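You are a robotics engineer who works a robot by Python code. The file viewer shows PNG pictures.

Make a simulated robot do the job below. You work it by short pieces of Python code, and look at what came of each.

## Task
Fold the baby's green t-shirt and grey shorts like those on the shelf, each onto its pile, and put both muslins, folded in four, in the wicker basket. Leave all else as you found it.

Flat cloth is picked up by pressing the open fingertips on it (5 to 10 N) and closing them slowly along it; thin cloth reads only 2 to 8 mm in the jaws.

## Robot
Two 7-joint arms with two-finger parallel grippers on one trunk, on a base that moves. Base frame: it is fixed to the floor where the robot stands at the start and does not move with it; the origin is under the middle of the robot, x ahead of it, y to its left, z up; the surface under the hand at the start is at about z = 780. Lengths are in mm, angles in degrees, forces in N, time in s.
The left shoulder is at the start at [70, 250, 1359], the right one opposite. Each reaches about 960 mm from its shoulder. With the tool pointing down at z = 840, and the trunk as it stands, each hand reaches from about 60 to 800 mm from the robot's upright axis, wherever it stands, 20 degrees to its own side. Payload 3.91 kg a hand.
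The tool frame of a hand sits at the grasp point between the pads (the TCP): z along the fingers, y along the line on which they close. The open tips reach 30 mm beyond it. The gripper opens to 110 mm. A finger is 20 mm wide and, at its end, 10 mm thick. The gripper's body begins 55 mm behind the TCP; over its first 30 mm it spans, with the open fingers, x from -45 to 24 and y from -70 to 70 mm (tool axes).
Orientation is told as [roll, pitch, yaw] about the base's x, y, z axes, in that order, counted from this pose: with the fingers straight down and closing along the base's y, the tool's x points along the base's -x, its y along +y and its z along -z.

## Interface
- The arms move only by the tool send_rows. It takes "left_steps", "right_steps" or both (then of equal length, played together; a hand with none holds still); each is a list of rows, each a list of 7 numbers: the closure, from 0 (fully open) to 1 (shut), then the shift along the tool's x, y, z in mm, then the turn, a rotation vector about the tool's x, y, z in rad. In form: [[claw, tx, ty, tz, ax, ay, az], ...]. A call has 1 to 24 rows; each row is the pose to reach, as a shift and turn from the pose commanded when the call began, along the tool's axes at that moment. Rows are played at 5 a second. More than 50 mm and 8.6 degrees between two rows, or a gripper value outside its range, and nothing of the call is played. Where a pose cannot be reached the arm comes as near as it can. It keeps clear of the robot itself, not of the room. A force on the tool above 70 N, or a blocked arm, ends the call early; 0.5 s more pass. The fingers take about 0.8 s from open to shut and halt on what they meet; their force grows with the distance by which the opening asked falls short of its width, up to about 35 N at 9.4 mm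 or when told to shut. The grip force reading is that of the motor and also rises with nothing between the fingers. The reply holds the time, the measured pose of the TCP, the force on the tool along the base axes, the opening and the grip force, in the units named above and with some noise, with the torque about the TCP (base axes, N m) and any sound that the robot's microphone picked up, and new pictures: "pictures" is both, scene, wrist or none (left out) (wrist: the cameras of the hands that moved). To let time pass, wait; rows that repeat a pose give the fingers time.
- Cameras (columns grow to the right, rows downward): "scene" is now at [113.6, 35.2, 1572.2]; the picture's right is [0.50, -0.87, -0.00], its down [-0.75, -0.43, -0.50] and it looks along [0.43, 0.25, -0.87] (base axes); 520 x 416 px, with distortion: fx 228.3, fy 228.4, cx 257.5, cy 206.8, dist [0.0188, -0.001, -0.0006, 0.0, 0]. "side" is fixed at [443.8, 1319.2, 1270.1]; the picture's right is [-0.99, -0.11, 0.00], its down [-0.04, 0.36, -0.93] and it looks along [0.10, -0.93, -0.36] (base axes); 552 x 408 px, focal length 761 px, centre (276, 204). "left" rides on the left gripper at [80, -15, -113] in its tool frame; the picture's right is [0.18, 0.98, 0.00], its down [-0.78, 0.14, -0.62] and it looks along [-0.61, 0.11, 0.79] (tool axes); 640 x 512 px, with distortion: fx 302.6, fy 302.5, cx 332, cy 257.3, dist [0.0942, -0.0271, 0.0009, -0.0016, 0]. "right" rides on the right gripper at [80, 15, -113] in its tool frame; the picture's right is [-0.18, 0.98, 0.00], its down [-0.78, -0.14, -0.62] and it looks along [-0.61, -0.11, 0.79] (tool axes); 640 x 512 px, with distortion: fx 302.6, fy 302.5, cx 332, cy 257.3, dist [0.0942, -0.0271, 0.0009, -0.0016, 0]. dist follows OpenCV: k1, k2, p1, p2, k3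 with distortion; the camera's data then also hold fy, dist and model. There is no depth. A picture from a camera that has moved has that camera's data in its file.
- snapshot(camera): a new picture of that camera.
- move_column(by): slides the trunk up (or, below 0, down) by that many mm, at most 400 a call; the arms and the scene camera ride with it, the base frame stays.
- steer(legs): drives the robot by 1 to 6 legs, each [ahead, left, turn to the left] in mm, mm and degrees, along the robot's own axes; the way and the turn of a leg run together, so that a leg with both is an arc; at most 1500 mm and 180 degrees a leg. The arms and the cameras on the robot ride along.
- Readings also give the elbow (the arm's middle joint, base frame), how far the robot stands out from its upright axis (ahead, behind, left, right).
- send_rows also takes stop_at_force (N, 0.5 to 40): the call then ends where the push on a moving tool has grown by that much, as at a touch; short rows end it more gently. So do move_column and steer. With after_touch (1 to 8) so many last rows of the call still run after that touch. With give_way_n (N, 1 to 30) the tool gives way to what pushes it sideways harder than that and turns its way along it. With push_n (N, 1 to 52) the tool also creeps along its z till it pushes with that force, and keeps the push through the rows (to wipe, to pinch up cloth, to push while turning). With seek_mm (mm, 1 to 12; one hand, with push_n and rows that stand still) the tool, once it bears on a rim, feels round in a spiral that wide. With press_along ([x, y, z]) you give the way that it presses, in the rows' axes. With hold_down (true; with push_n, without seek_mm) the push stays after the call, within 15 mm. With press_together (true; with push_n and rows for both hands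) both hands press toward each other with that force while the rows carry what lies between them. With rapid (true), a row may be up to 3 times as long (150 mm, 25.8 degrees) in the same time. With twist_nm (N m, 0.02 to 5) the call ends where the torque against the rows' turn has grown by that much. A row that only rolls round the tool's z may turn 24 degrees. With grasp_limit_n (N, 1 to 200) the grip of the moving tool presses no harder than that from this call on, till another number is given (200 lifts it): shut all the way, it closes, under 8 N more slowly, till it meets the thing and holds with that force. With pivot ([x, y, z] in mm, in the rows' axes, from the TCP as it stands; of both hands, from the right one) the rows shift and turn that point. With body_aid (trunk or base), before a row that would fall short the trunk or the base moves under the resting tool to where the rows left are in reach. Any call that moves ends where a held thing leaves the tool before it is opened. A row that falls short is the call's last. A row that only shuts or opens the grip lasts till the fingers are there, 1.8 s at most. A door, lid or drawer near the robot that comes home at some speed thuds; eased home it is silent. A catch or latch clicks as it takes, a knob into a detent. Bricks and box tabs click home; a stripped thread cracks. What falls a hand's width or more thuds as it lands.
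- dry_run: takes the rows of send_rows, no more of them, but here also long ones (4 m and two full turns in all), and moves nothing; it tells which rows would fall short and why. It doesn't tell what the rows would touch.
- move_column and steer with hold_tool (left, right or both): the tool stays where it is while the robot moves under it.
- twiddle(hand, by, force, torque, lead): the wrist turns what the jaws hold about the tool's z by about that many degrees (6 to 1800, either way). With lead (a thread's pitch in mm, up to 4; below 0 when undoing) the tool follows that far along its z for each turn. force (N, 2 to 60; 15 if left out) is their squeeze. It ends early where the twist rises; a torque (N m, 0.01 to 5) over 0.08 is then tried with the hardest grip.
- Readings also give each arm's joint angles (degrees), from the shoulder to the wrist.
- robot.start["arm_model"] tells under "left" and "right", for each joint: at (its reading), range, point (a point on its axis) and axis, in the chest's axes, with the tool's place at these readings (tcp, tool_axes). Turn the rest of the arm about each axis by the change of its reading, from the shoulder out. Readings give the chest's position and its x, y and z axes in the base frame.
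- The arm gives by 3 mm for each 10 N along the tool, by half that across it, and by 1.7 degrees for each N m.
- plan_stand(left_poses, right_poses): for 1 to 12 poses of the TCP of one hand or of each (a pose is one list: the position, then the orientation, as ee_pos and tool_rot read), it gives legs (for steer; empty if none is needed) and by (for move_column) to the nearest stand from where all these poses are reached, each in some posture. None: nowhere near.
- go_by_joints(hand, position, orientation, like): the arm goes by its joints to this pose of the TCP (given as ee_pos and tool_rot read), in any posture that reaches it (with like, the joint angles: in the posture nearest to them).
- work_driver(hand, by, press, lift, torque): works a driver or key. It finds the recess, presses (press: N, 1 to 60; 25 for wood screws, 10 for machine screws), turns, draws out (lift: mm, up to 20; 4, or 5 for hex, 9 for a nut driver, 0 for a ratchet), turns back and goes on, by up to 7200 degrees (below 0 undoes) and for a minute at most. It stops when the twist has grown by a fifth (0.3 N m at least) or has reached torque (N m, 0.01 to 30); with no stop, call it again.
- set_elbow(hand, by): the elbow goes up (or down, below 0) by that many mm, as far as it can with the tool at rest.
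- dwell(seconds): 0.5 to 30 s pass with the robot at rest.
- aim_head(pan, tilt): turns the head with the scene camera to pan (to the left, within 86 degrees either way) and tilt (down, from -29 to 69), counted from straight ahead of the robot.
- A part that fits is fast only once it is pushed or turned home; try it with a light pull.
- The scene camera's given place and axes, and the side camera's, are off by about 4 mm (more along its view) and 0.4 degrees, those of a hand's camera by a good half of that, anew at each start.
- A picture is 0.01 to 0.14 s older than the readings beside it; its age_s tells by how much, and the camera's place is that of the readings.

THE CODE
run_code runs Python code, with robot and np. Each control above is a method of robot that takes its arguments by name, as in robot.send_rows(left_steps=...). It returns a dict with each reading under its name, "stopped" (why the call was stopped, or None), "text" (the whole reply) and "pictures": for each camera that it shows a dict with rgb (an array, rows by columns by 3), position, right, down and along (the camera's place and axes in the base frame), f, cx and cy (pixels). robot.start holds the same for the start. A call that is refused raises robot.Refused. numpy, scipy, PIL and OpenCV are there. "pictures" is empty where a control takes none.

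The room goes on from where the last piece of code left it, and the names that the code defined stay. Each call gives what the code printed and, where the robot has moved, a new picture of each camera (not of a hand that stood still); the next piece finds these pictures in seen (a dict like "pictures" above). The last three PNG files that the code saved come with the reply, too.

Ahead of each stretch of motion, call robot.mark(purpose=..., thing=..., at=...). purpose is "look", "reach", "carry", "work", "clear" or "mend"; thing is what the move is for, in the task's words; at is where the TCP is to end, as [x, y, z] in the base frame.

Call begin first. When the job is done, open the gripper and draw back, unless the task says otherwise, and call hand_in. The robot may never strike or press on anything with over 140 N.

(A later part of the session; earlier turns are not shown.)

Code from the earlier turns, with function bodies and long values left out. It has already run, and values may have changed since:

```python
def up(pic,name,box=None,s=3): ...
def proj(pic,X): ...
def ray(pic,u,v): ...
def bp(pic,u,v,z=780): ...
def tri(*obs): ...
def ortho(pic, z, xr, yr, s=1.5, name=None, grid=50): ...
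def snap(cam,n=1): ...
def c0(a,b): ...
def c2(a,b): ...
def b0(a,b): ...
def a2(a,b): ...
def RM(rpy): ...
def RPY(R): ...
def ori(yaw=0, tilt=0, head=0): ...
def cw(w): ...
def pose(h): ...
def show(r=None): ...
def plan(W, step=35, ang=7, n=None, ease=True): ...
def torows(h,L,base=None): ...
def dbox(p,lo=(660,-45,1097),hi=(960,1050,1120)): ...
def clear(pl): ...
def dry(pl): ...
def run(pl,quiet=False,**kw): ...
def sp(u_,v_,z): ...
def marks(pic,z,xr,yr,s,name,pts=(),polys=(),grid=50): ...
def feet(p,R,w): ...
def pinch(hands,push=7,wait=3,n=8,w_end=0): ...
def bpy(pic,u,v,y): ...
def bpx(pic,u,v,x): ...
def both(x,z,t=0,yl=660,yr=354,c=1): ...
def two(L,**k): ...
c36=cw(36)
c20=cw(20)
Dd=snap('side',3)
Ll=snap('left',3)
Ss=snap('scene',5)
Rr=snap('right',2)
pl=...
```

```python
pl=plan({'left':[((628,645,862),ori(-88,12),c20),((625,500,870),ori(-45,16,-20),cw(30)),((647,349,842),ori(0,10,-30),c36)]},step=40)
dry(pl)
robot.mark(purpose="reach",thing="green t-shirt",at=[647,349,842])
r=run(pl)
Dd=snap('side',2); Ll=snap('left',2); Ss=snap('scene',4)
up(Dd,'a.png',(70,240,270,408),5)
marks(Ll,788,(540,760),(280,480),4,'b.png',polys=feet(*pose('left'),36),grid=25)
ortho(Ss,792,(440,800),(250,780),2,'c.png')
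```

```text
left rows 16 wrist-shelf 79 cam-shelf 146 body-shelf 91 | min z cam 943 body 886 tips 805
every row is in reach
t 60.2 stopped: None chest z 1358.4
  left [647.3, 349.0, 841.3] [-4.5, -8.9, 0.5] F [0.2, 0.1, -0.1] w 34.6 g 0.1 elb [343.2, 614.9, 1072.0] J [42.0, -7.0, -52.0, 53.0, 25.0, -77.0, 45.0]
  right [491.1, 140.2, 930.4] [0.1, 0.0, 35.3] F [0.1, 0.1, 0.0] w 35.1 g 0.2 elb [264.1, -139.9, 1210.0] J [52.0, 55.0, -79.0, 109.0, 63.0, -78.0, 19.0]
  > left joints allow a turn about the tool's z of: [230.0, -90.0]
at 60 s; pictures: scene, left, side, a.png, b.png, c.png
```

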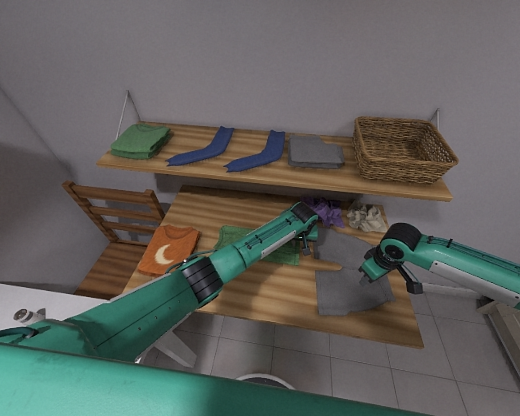

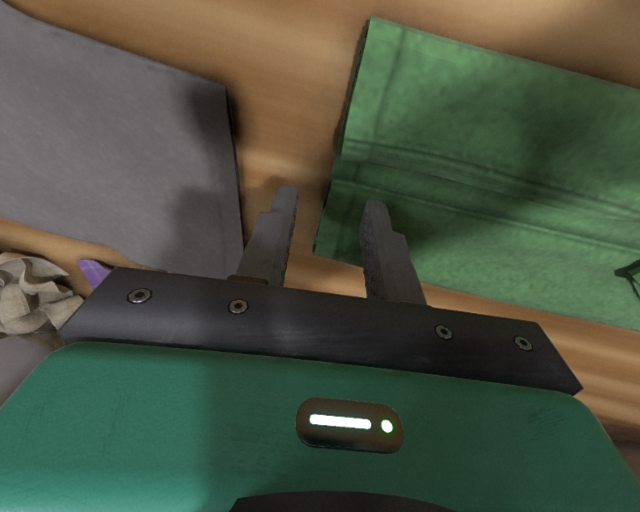

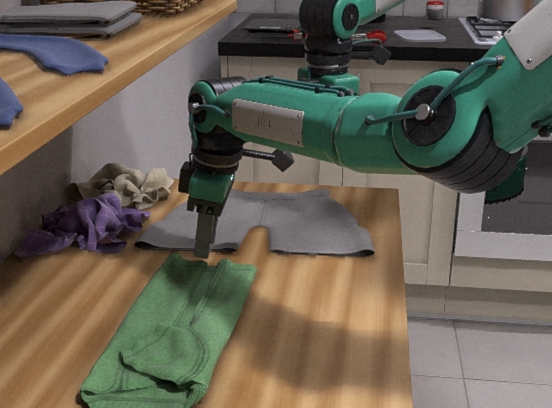

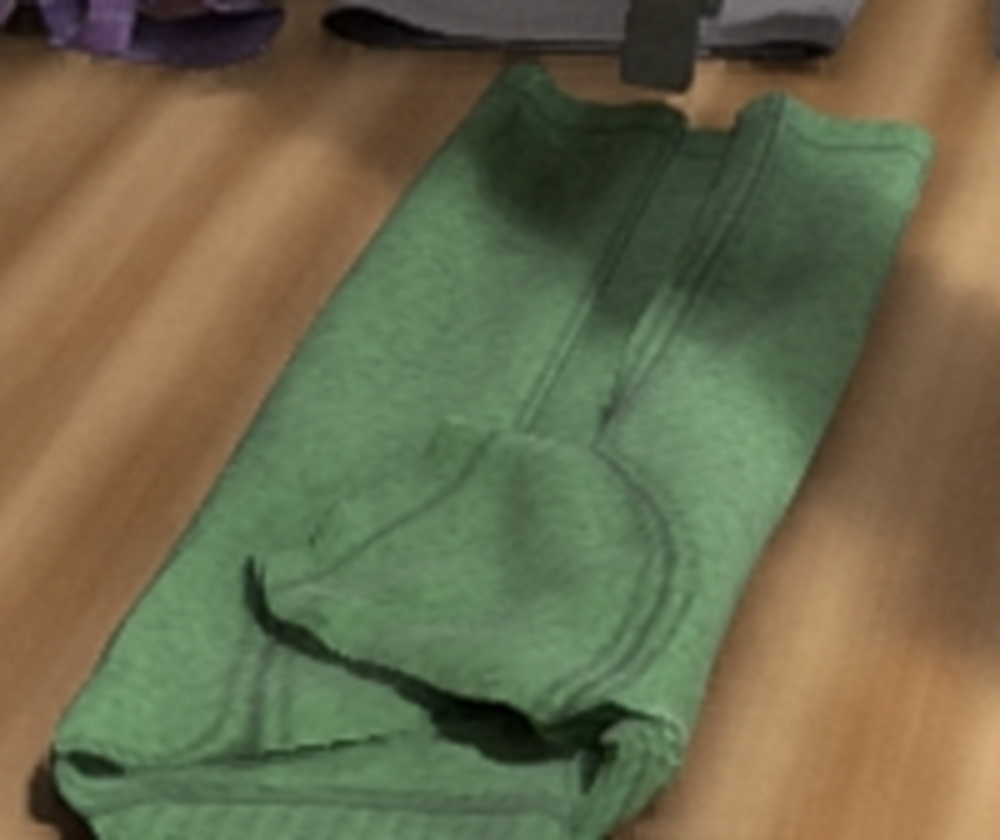

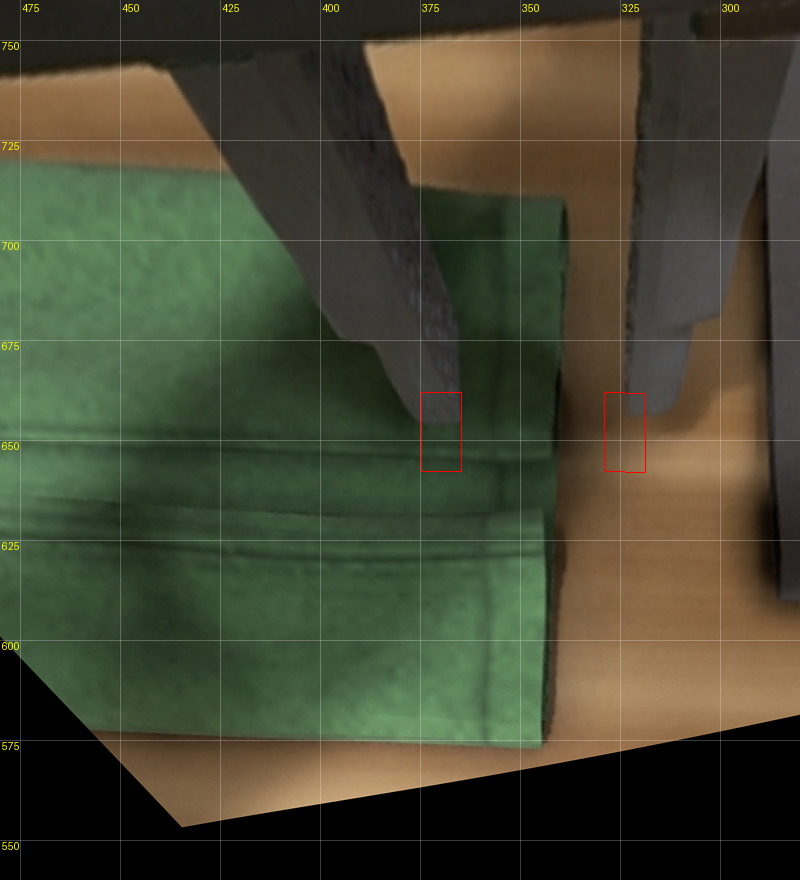

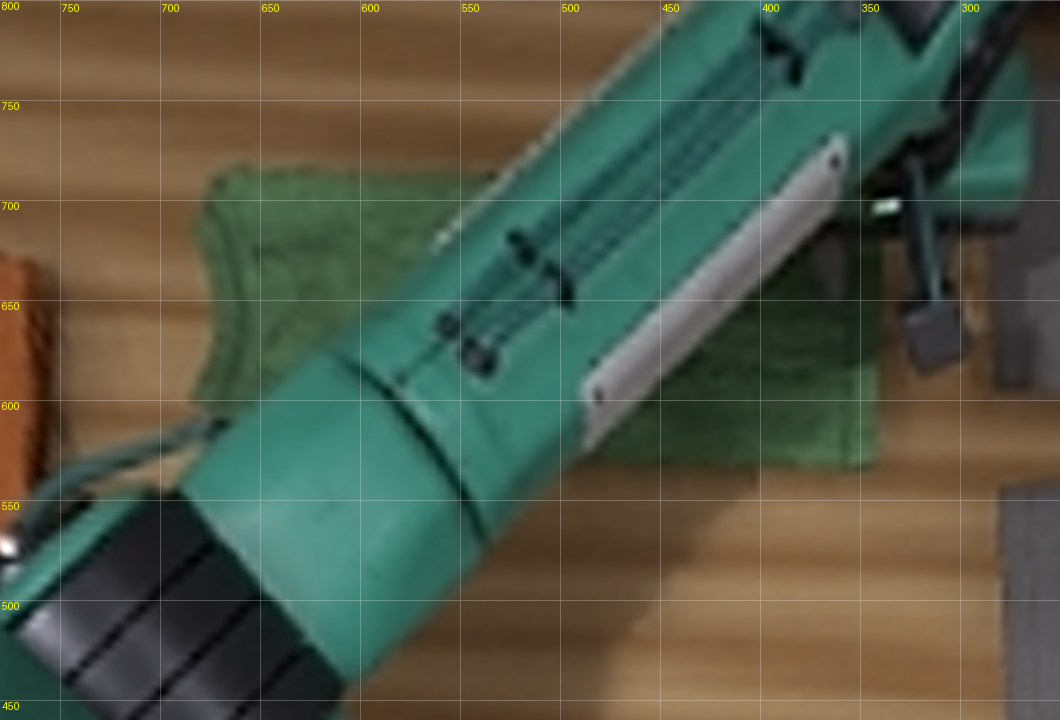

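```python
pl=plan({'left':[((638,354,819),ori(-2,3,0),c36)]},n=3)
r=run(pl,quiet=True)
r=pinch(['left'],push=7,wait=4,n=6)
marks(snap('left'),788,(540,760),(280,480),4,'b.png',grid=25)
ortho(snap('scene',3),792,(440,800),(250,780),2,'c.png')
```

```text
t 68.6 stopped: None chest z 1358.3
  left [639.0, 354.3, 812.1] [-0.1, -2.9, -2.1] F [-0.7, 0.8, 7.3] w 5.5 g 6.9 elb [350.0, 589.1, 1086.1] J [44.0, -10.0, -52.0, 42.0, 26.0, -78.0, 40.0]
  right [490.9, 140.2, 930.6] [0.1, 0.0, 35.3] F [0.2, 0.2, 0.3] w 35.1 g 0.1 elb [264.1, -140.0, 1210.0] J [52.0, 55.0, -79.0, 109.0, 63.0, -78.0, 19.0]
  > left joints allow a turn about the tool's z of: [220.0, -90.0]
at 69 s; pictures: scene, left, side, b.png, c.png
```

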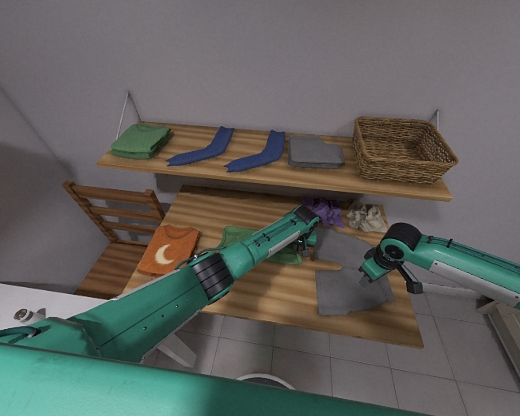

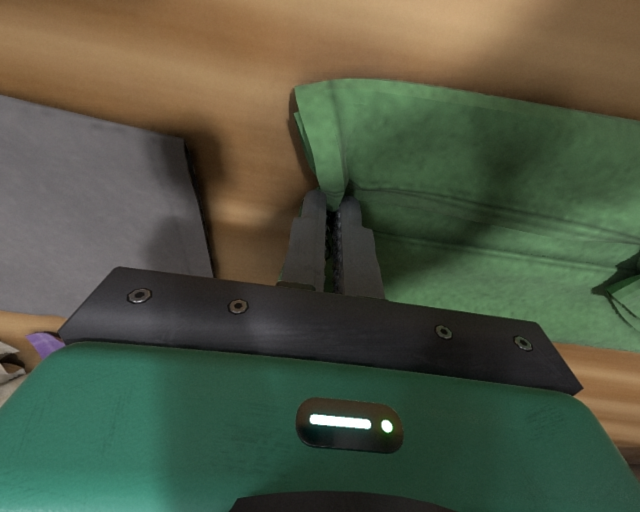

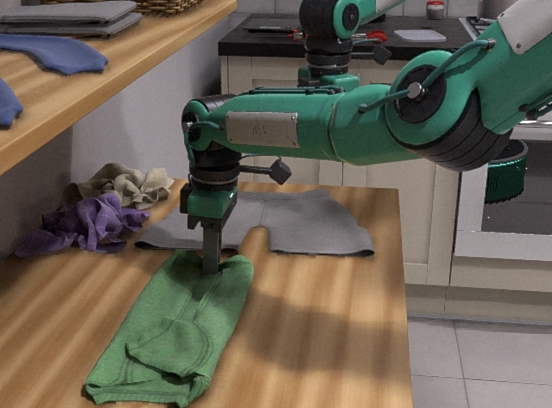

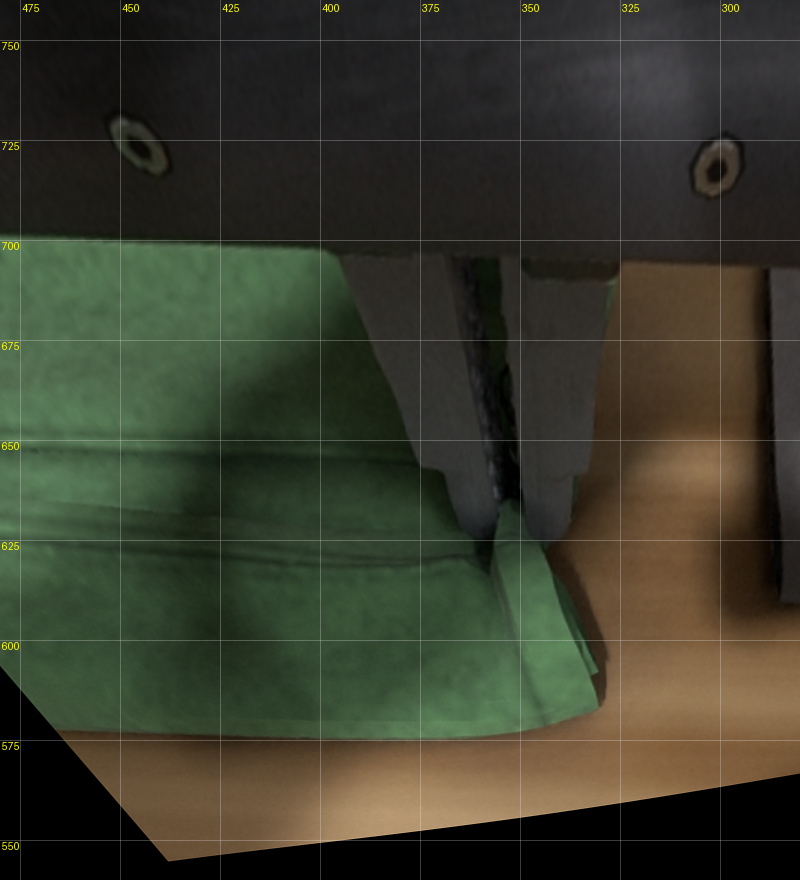

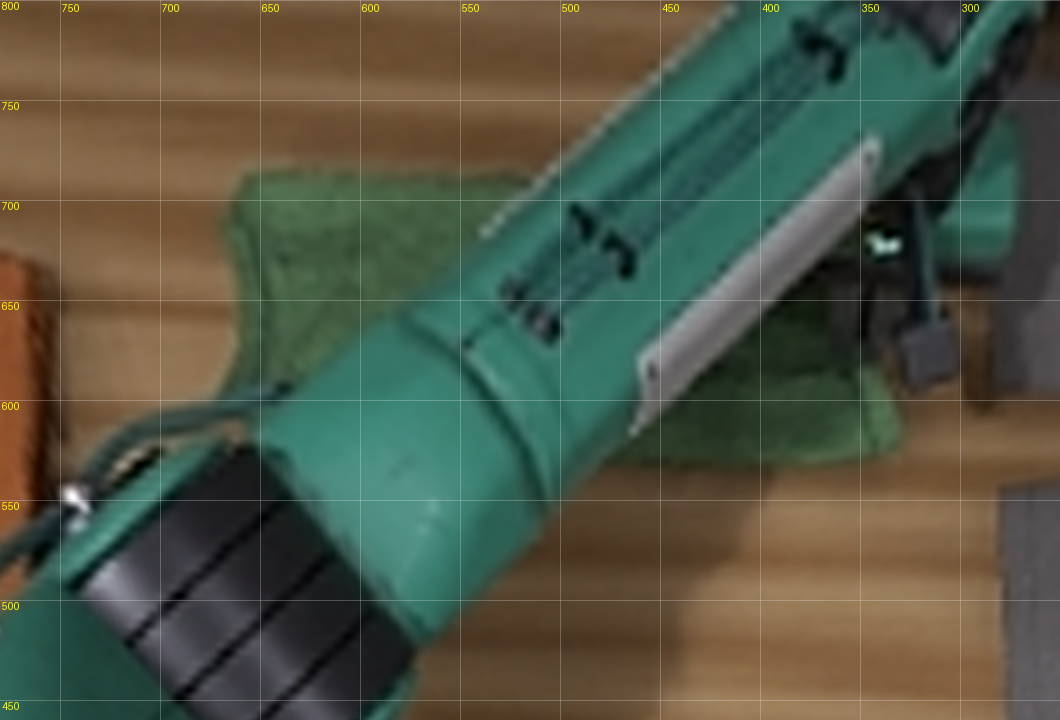

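```python
pl=plan({'left':[((638,362,850),ori(-2,8),1),((639,405,888),ori(-2,16),1),((641,490,897),ori(-2,18),1)]},step=20)
dry(pl)
robot.mark(purpose="work",thing="green t-shirt",at=[648,629,835])
r=run(pl)
up(snap('side',2),'a.png',(70,200,300,408),4.5)
ortho(snap('scene',3),792,(440,800),(250,780),2,'c.png')
```

```text
left rows 11 wrist-shelf 72 cam-shelf 175 body-shelf 72 | min z cam 929 body 875 tips 791
every row is in reach
t 71.2 stopped: None chest z 1359.1
  left [639.8, 489.8, 894.7] [0.7, -18.0, -2.3] F [0.0, -0.2, -0.1] w 4.8 g 4.4 elb [313.1, 750.1, 1050.0] J [36.0, 13.0, -51.0, 82.0, 22.0, -84.0, 44.0]
  right [491.2, 140.1, 930.4] [0.1, 0.0, 35.3] F [0.5, 0.2, 0.3] w 35.1 g 0.0 elb [262.9, -140.9, 1211.1] J [52.0, 55.0, -79.0, 109.0, 63.0, -78.0, 19.0]
  > left joints allow a turn about the tool's z of: [250.0, -130.0]
at 71 s; pictures: scene, left, side, a.png, c.png
```

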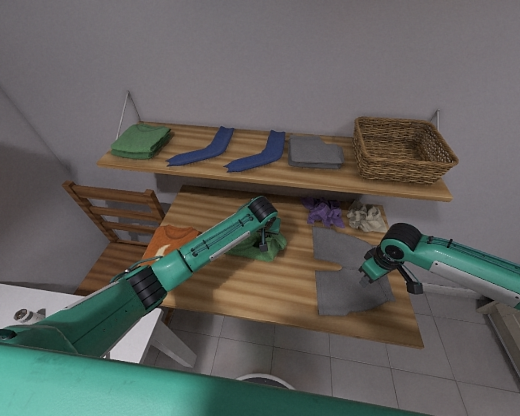

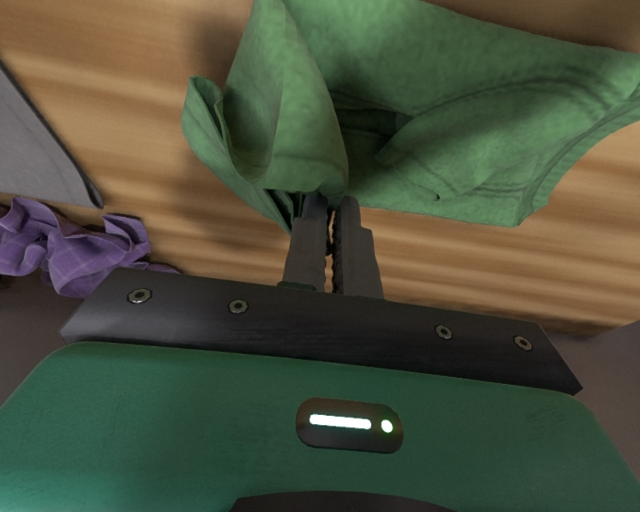

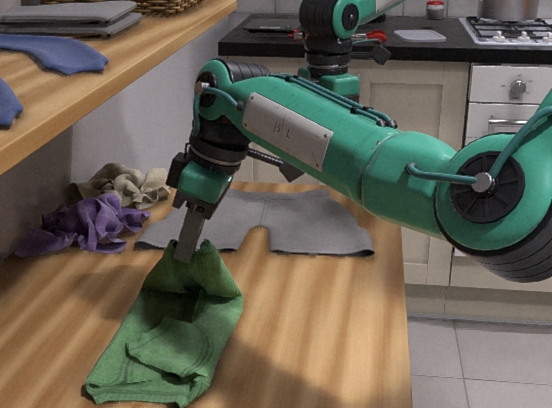

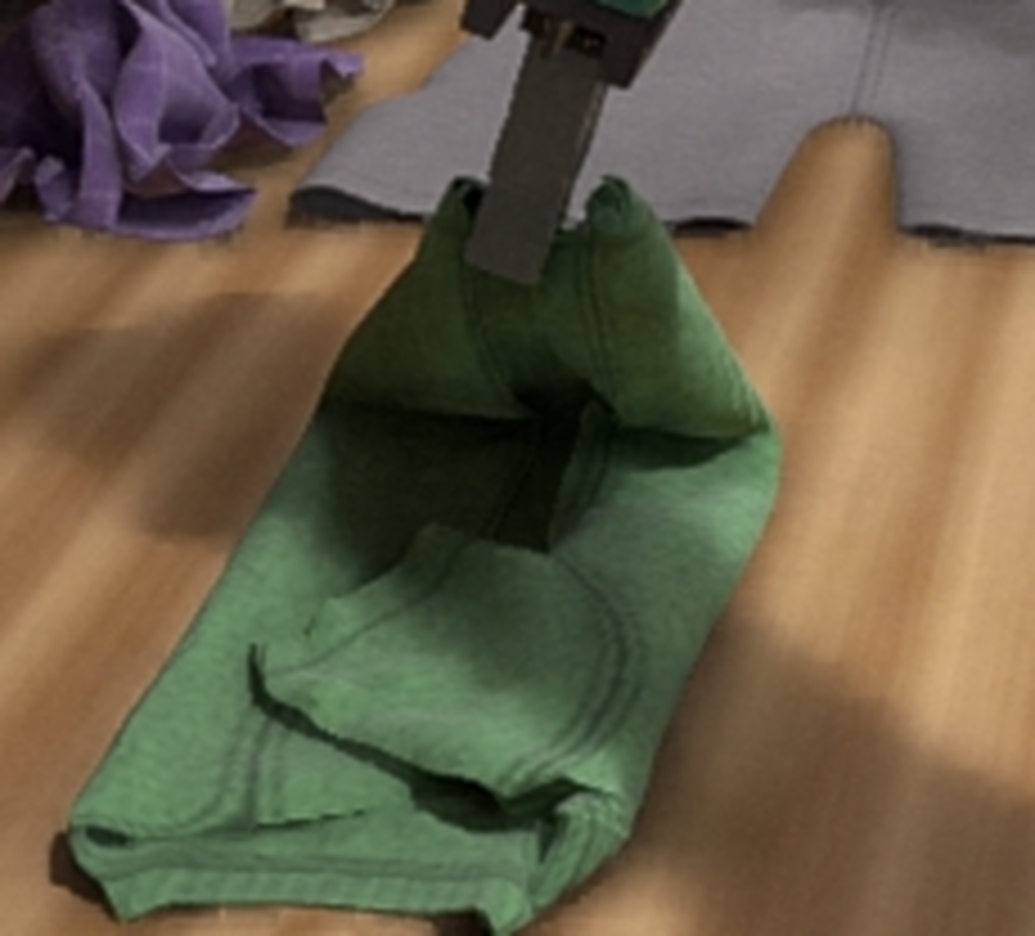

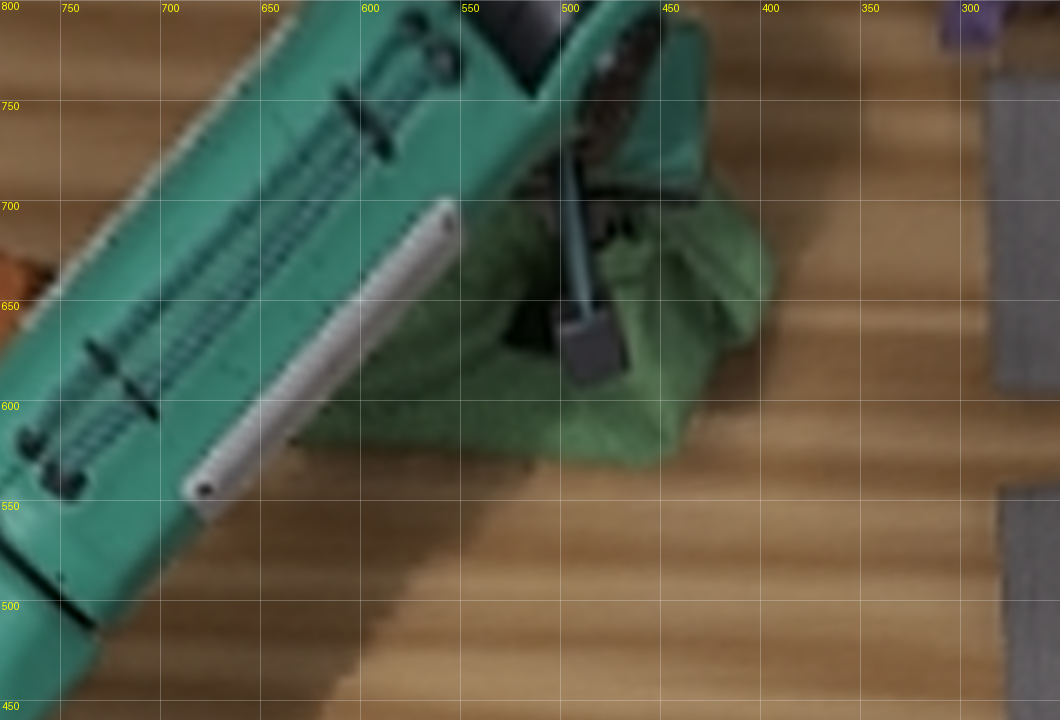

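```python
pl=plan({'left':[((643,570,882),ori(-2,15),1),((646,615,855),ori(-2,8),1),((648,634,832),ori(-2,2),1)]},step=20)
clear(pl)
r=run(pl)
up(snap('side',2),'a.png',(70,240,270,408),5)
ortho(snap('scene',3),800,(440,800),(350,780),2.5,'c.png')
```

```text
left rows 10 wrist-shelf 66 cam-shelf 176 body-shelf 75 | min z cam 942 body 886 tips 802
t 73.7 stopped: None chest z 1359.3
  left [648.2, 634.0, 831.6] [0.0, -2.0, -1.9] F [0.1, -0.4, 0.0] w 5.0 g 4.6 elb [311.3, 803.9, 1065.7] J [37.0, 20.0, -45.0, 68.0, 38.0, -84.0, 28.0]
  right [491.3, 140.5, 930.4] [0.1, 0.0, 35.3] F [0.3, 0.2, 0.3] w 35.1 g 0.0 elb [263.1, -140.0, 1211.0] J [52.0, 55.0, -79.0, 109.0, 63.0, -78.0, 19.0]
  > left joints allow a turn about the tool's z of: [210.0, -180.0]
at 74 s; pictures: scene, left, side, a.png, c.png
```

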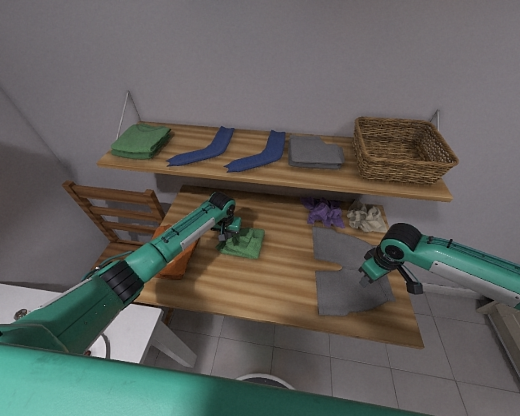

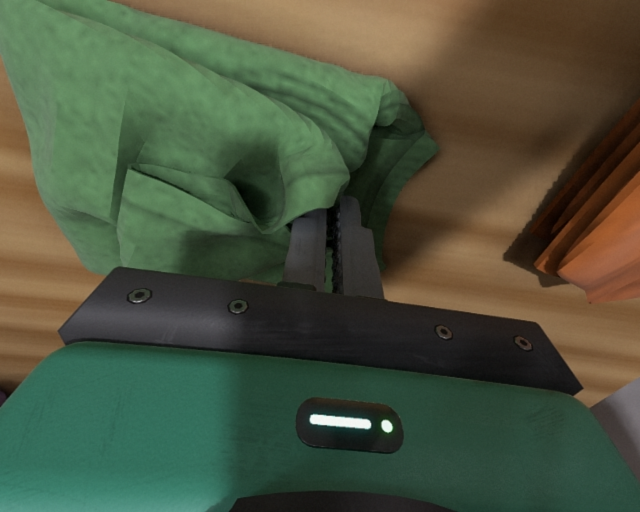

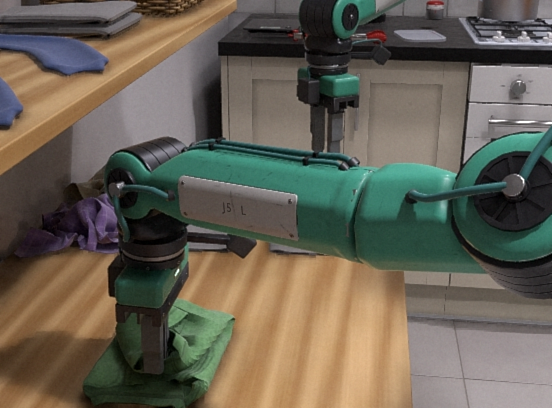

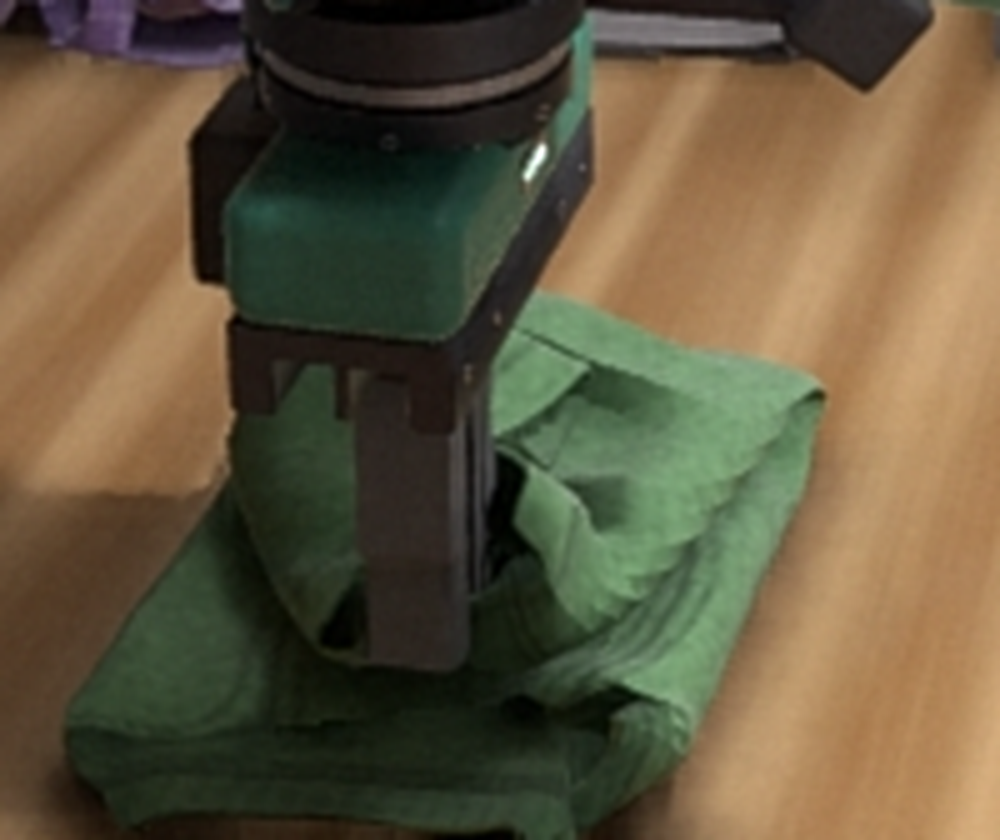

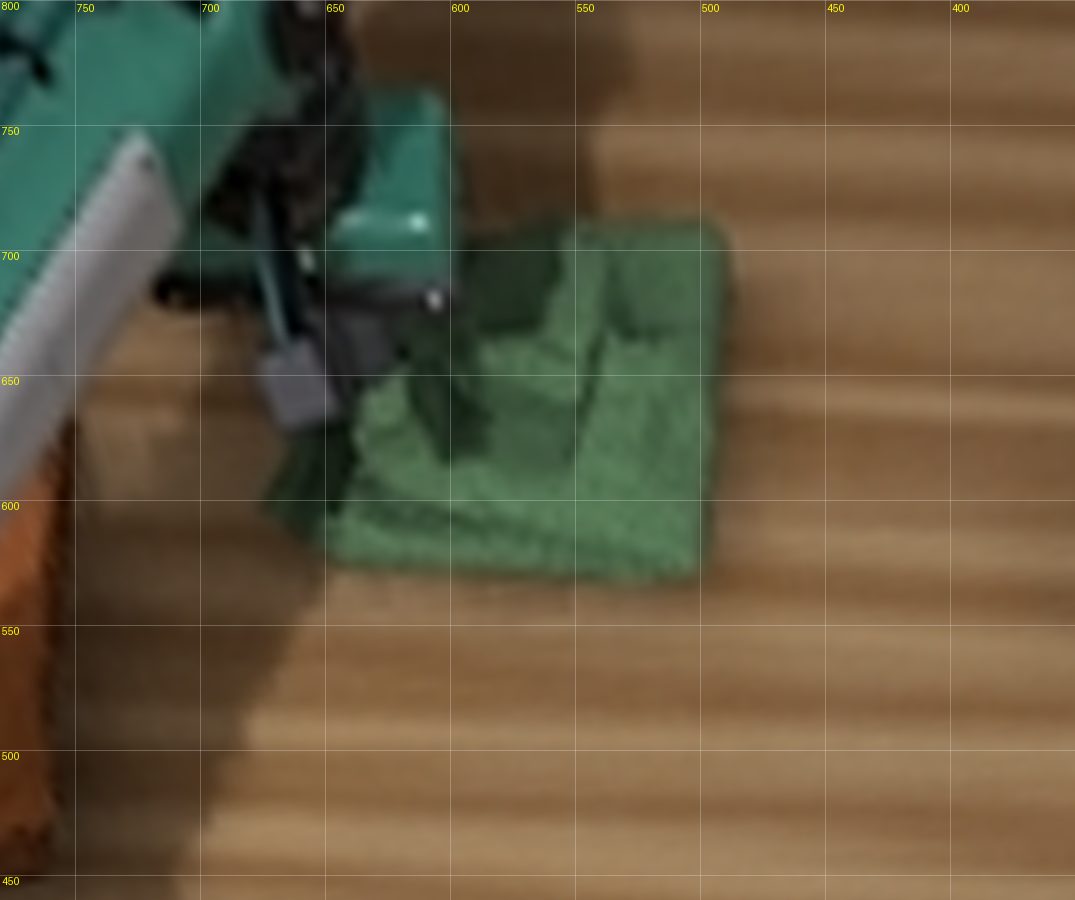

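```python
def tipat(p,R): return np.array(p,float)-30*R[:,2]
Ra=ori(-2,30,-92); Rb=ori(-2,62,-92)
pl=plan({'left':[(tipat((648,634,825),Ra),Ra,1),(tipat((648,628,852),Rb),Rb,1)]},step=20)
dry(pl)
r=run(pl)
up(snap('side',2),'a.png',(70,240,270,408),5)
ortho(snap('scene',3),800,(440,800),(350,780),2.5,'c.png')
```

```text
left rows 10 wrist-shelf 73 cam-shelf 167 body-shelf 104 | min z cam 932 body 830 tips 803
every row is in reach
t 76.3 stopped: None chest z 1359.3
  left [649.4, 655.1, 865.2] [-62.2, 0.1, -2.0] F [0.0, -0.2, -0.6] w 2.7 g 35.0 elb [295.1, 804.1, 1053.1] J [33.0, 19.0, -17.0, 47.0, 88.0, -88.0, -13.0]
  right [491.2, 140.7, 930.5] [0.0, 0.0, 35.3] F [0.0, 0.0, 0.1] w 35.1 g 0.1 elb [263.1, -140.0, 1211.0] J [52.0, 55.0, -79.0, 109.0, 63.0, -78.0, 19.0]
  > left joints allow a turn about the tool's z of: [150.0, -180.0]
at 76 s; pictures: scene, left, side, a.png, c.png
```

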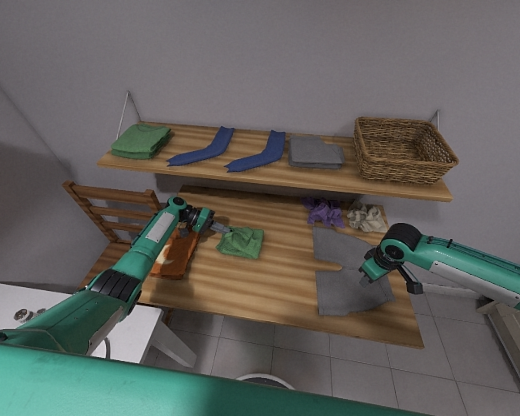

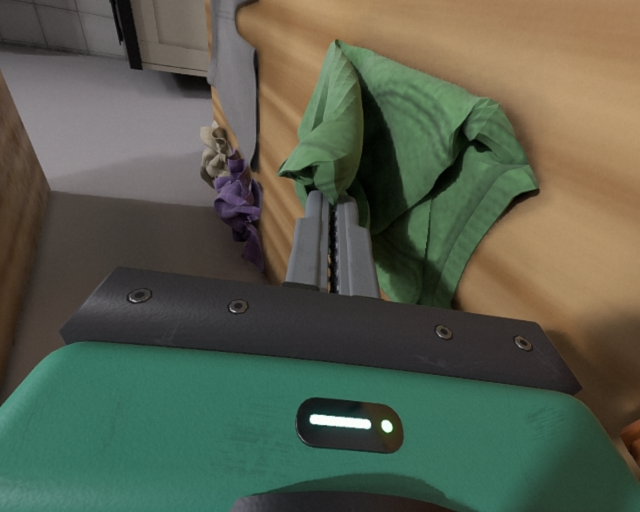

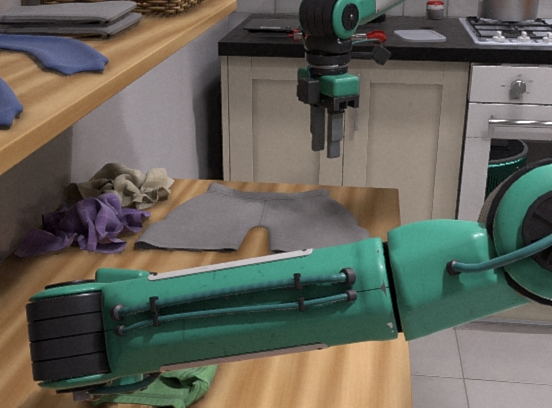

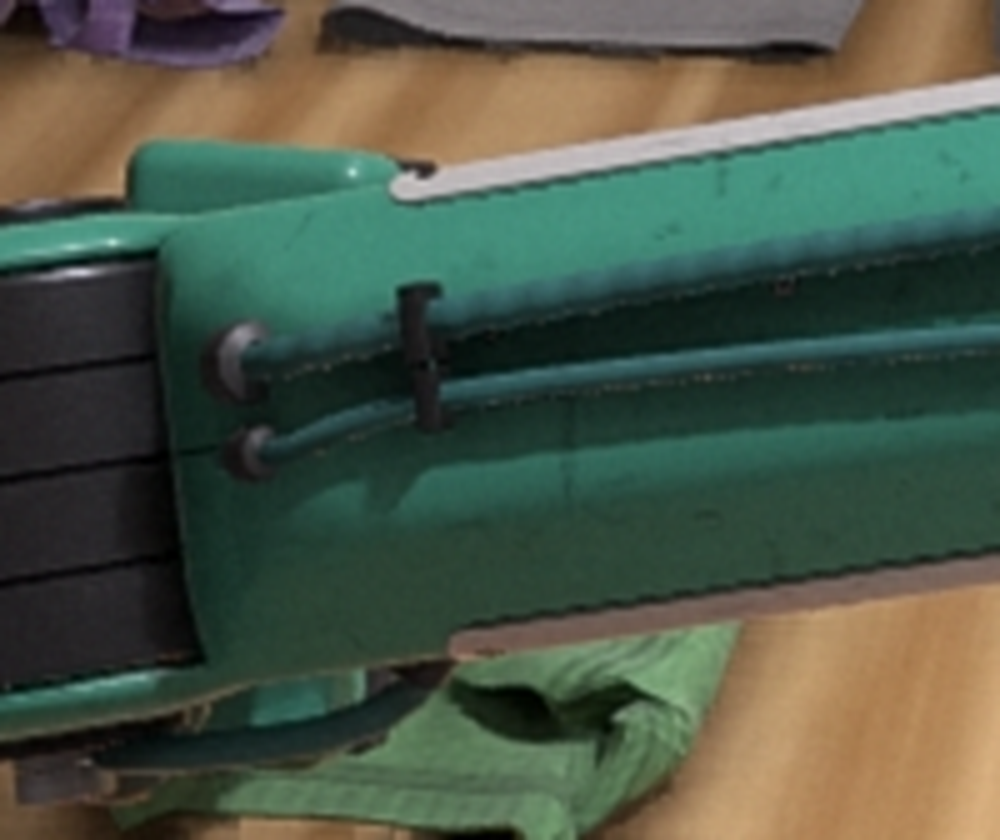

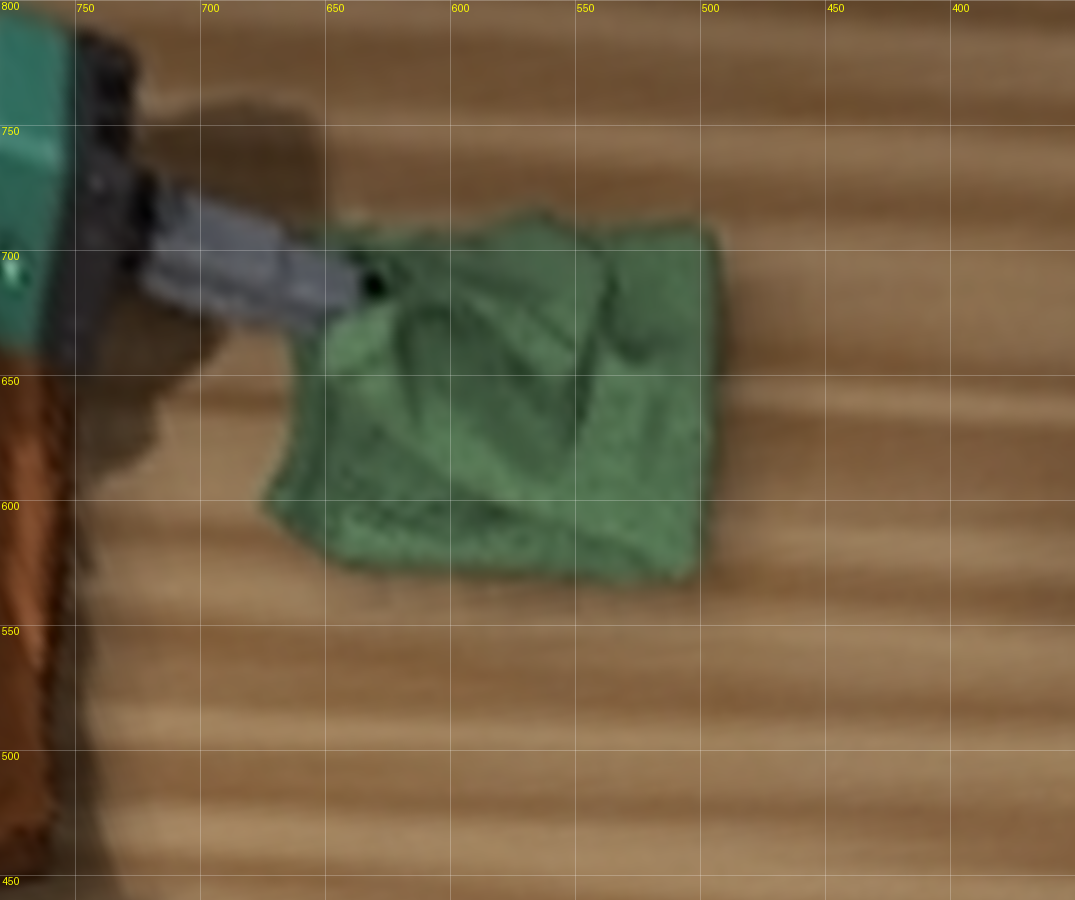

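```python
up(snap('left',2),'a.png',(240,20,560,320),4)
up(snap('scene',6),'b.png',(205,212,280,268),16)
```

```text
at 76 s; pictures: a.png, b.png
```

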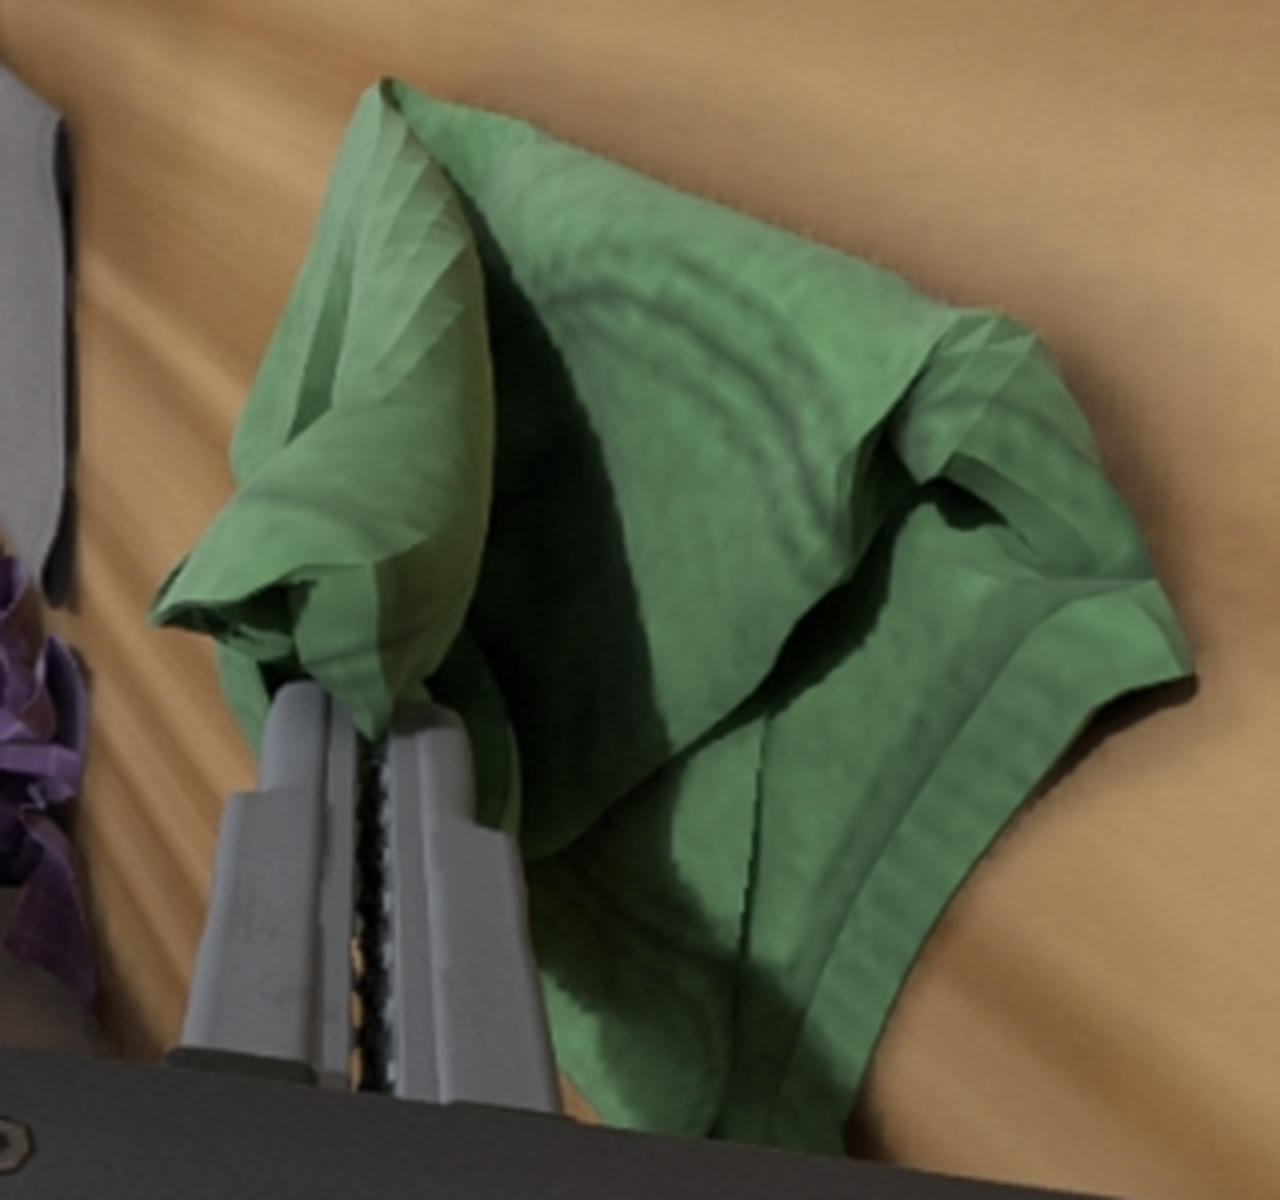

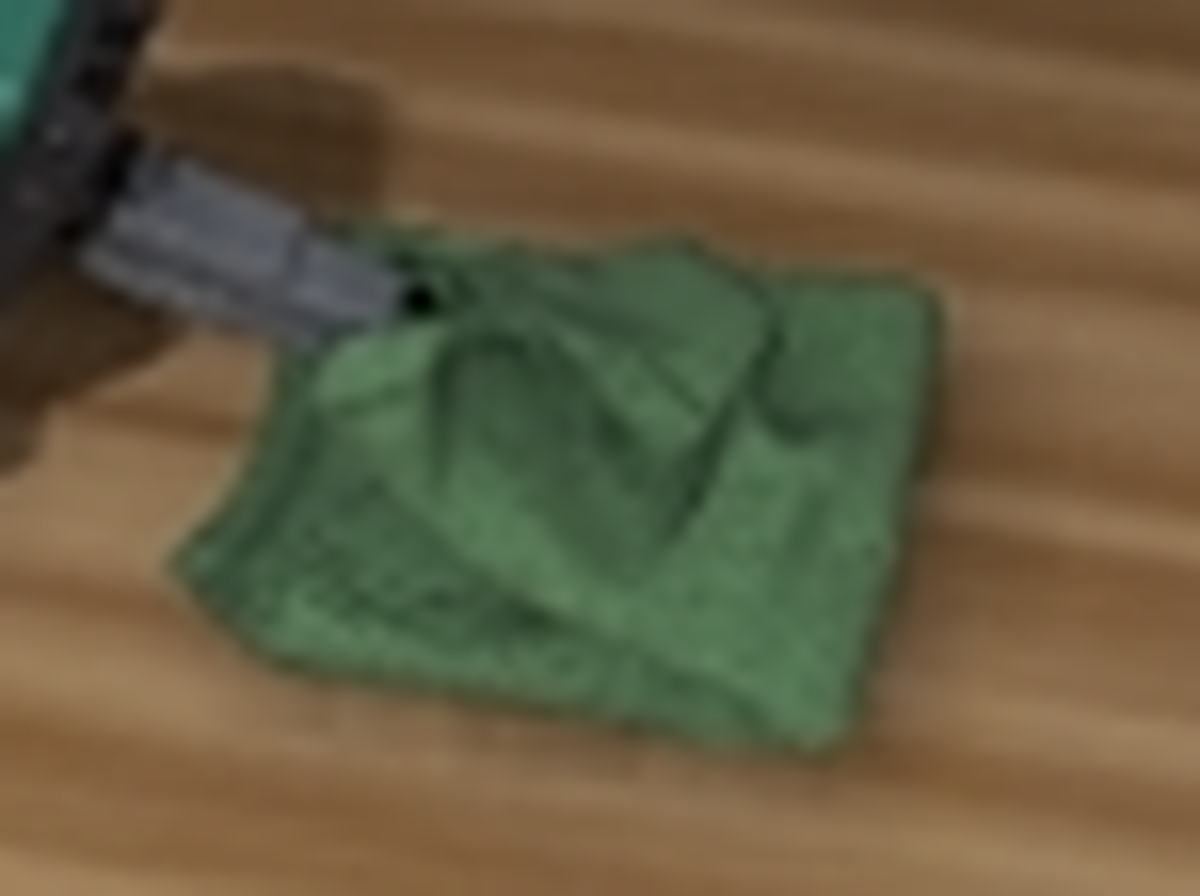

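```python
Rc=ori(-2,48,-92)
robot.mark(purpose="clear",thing="green t-shirt",at=[600,690,920])
pl=plan({'left':[(tipat((647,636,828),Rc),Rc,1)]},n=3); clear(pl); run(pl,quiet=True)
run(plan({'left':[(None,None,cw(24))]},n=2),quiet=True)
Rd=ori(-20,25,-50)
pl=plan({'left':[(tipat((645,668,858),Rc),Rc,cw(24)),((575,690,925),Rd,c36)]},step=30); clear(pl)
r=run(pl)
up(snap('side',2),'a.png',(70,240,270,408),5)
ortho(snap('scene',4),800,(500,760),(440,720),4,'c.png',25)
```

```text
left rows 3 wrist-shelf 122 cam-shelf 185 body-shelf 114 | min z cam 933 body 830 tips 821
left rows 9 wrist-shelf 59 cam-shelf 156 body-shelf 46 | min z cam 946 body 844 tips 823
t 81.9 stopped: None chest z 1358.9
  left [575.0, 689.5, 925.2] [-13.4, -21.1, -17.3] F [0.0, 0.1, -0.3] w 36.5 g 0.1 elb [192.0, 919.0, 1063.9] J [19.0, 39.0, -29.0, 100.0, 52.0, -74.0, 9.0]
  right [491.4, 140.9, 930.5] [0.0, 0.0, 35.3] F [0.2, 0.1, 0.1] w 35.1 g 0.0 elb [263.0, -140.0, 1210.0] J [52.0, 55.0, -79.0, 109.0, 63.0, -78.0, 19.0]
  > left joints allow a turn about the tool's z of: [190.0, -200.0]
at 82 s; pictures: scene, left, side, a.png, c.png
```

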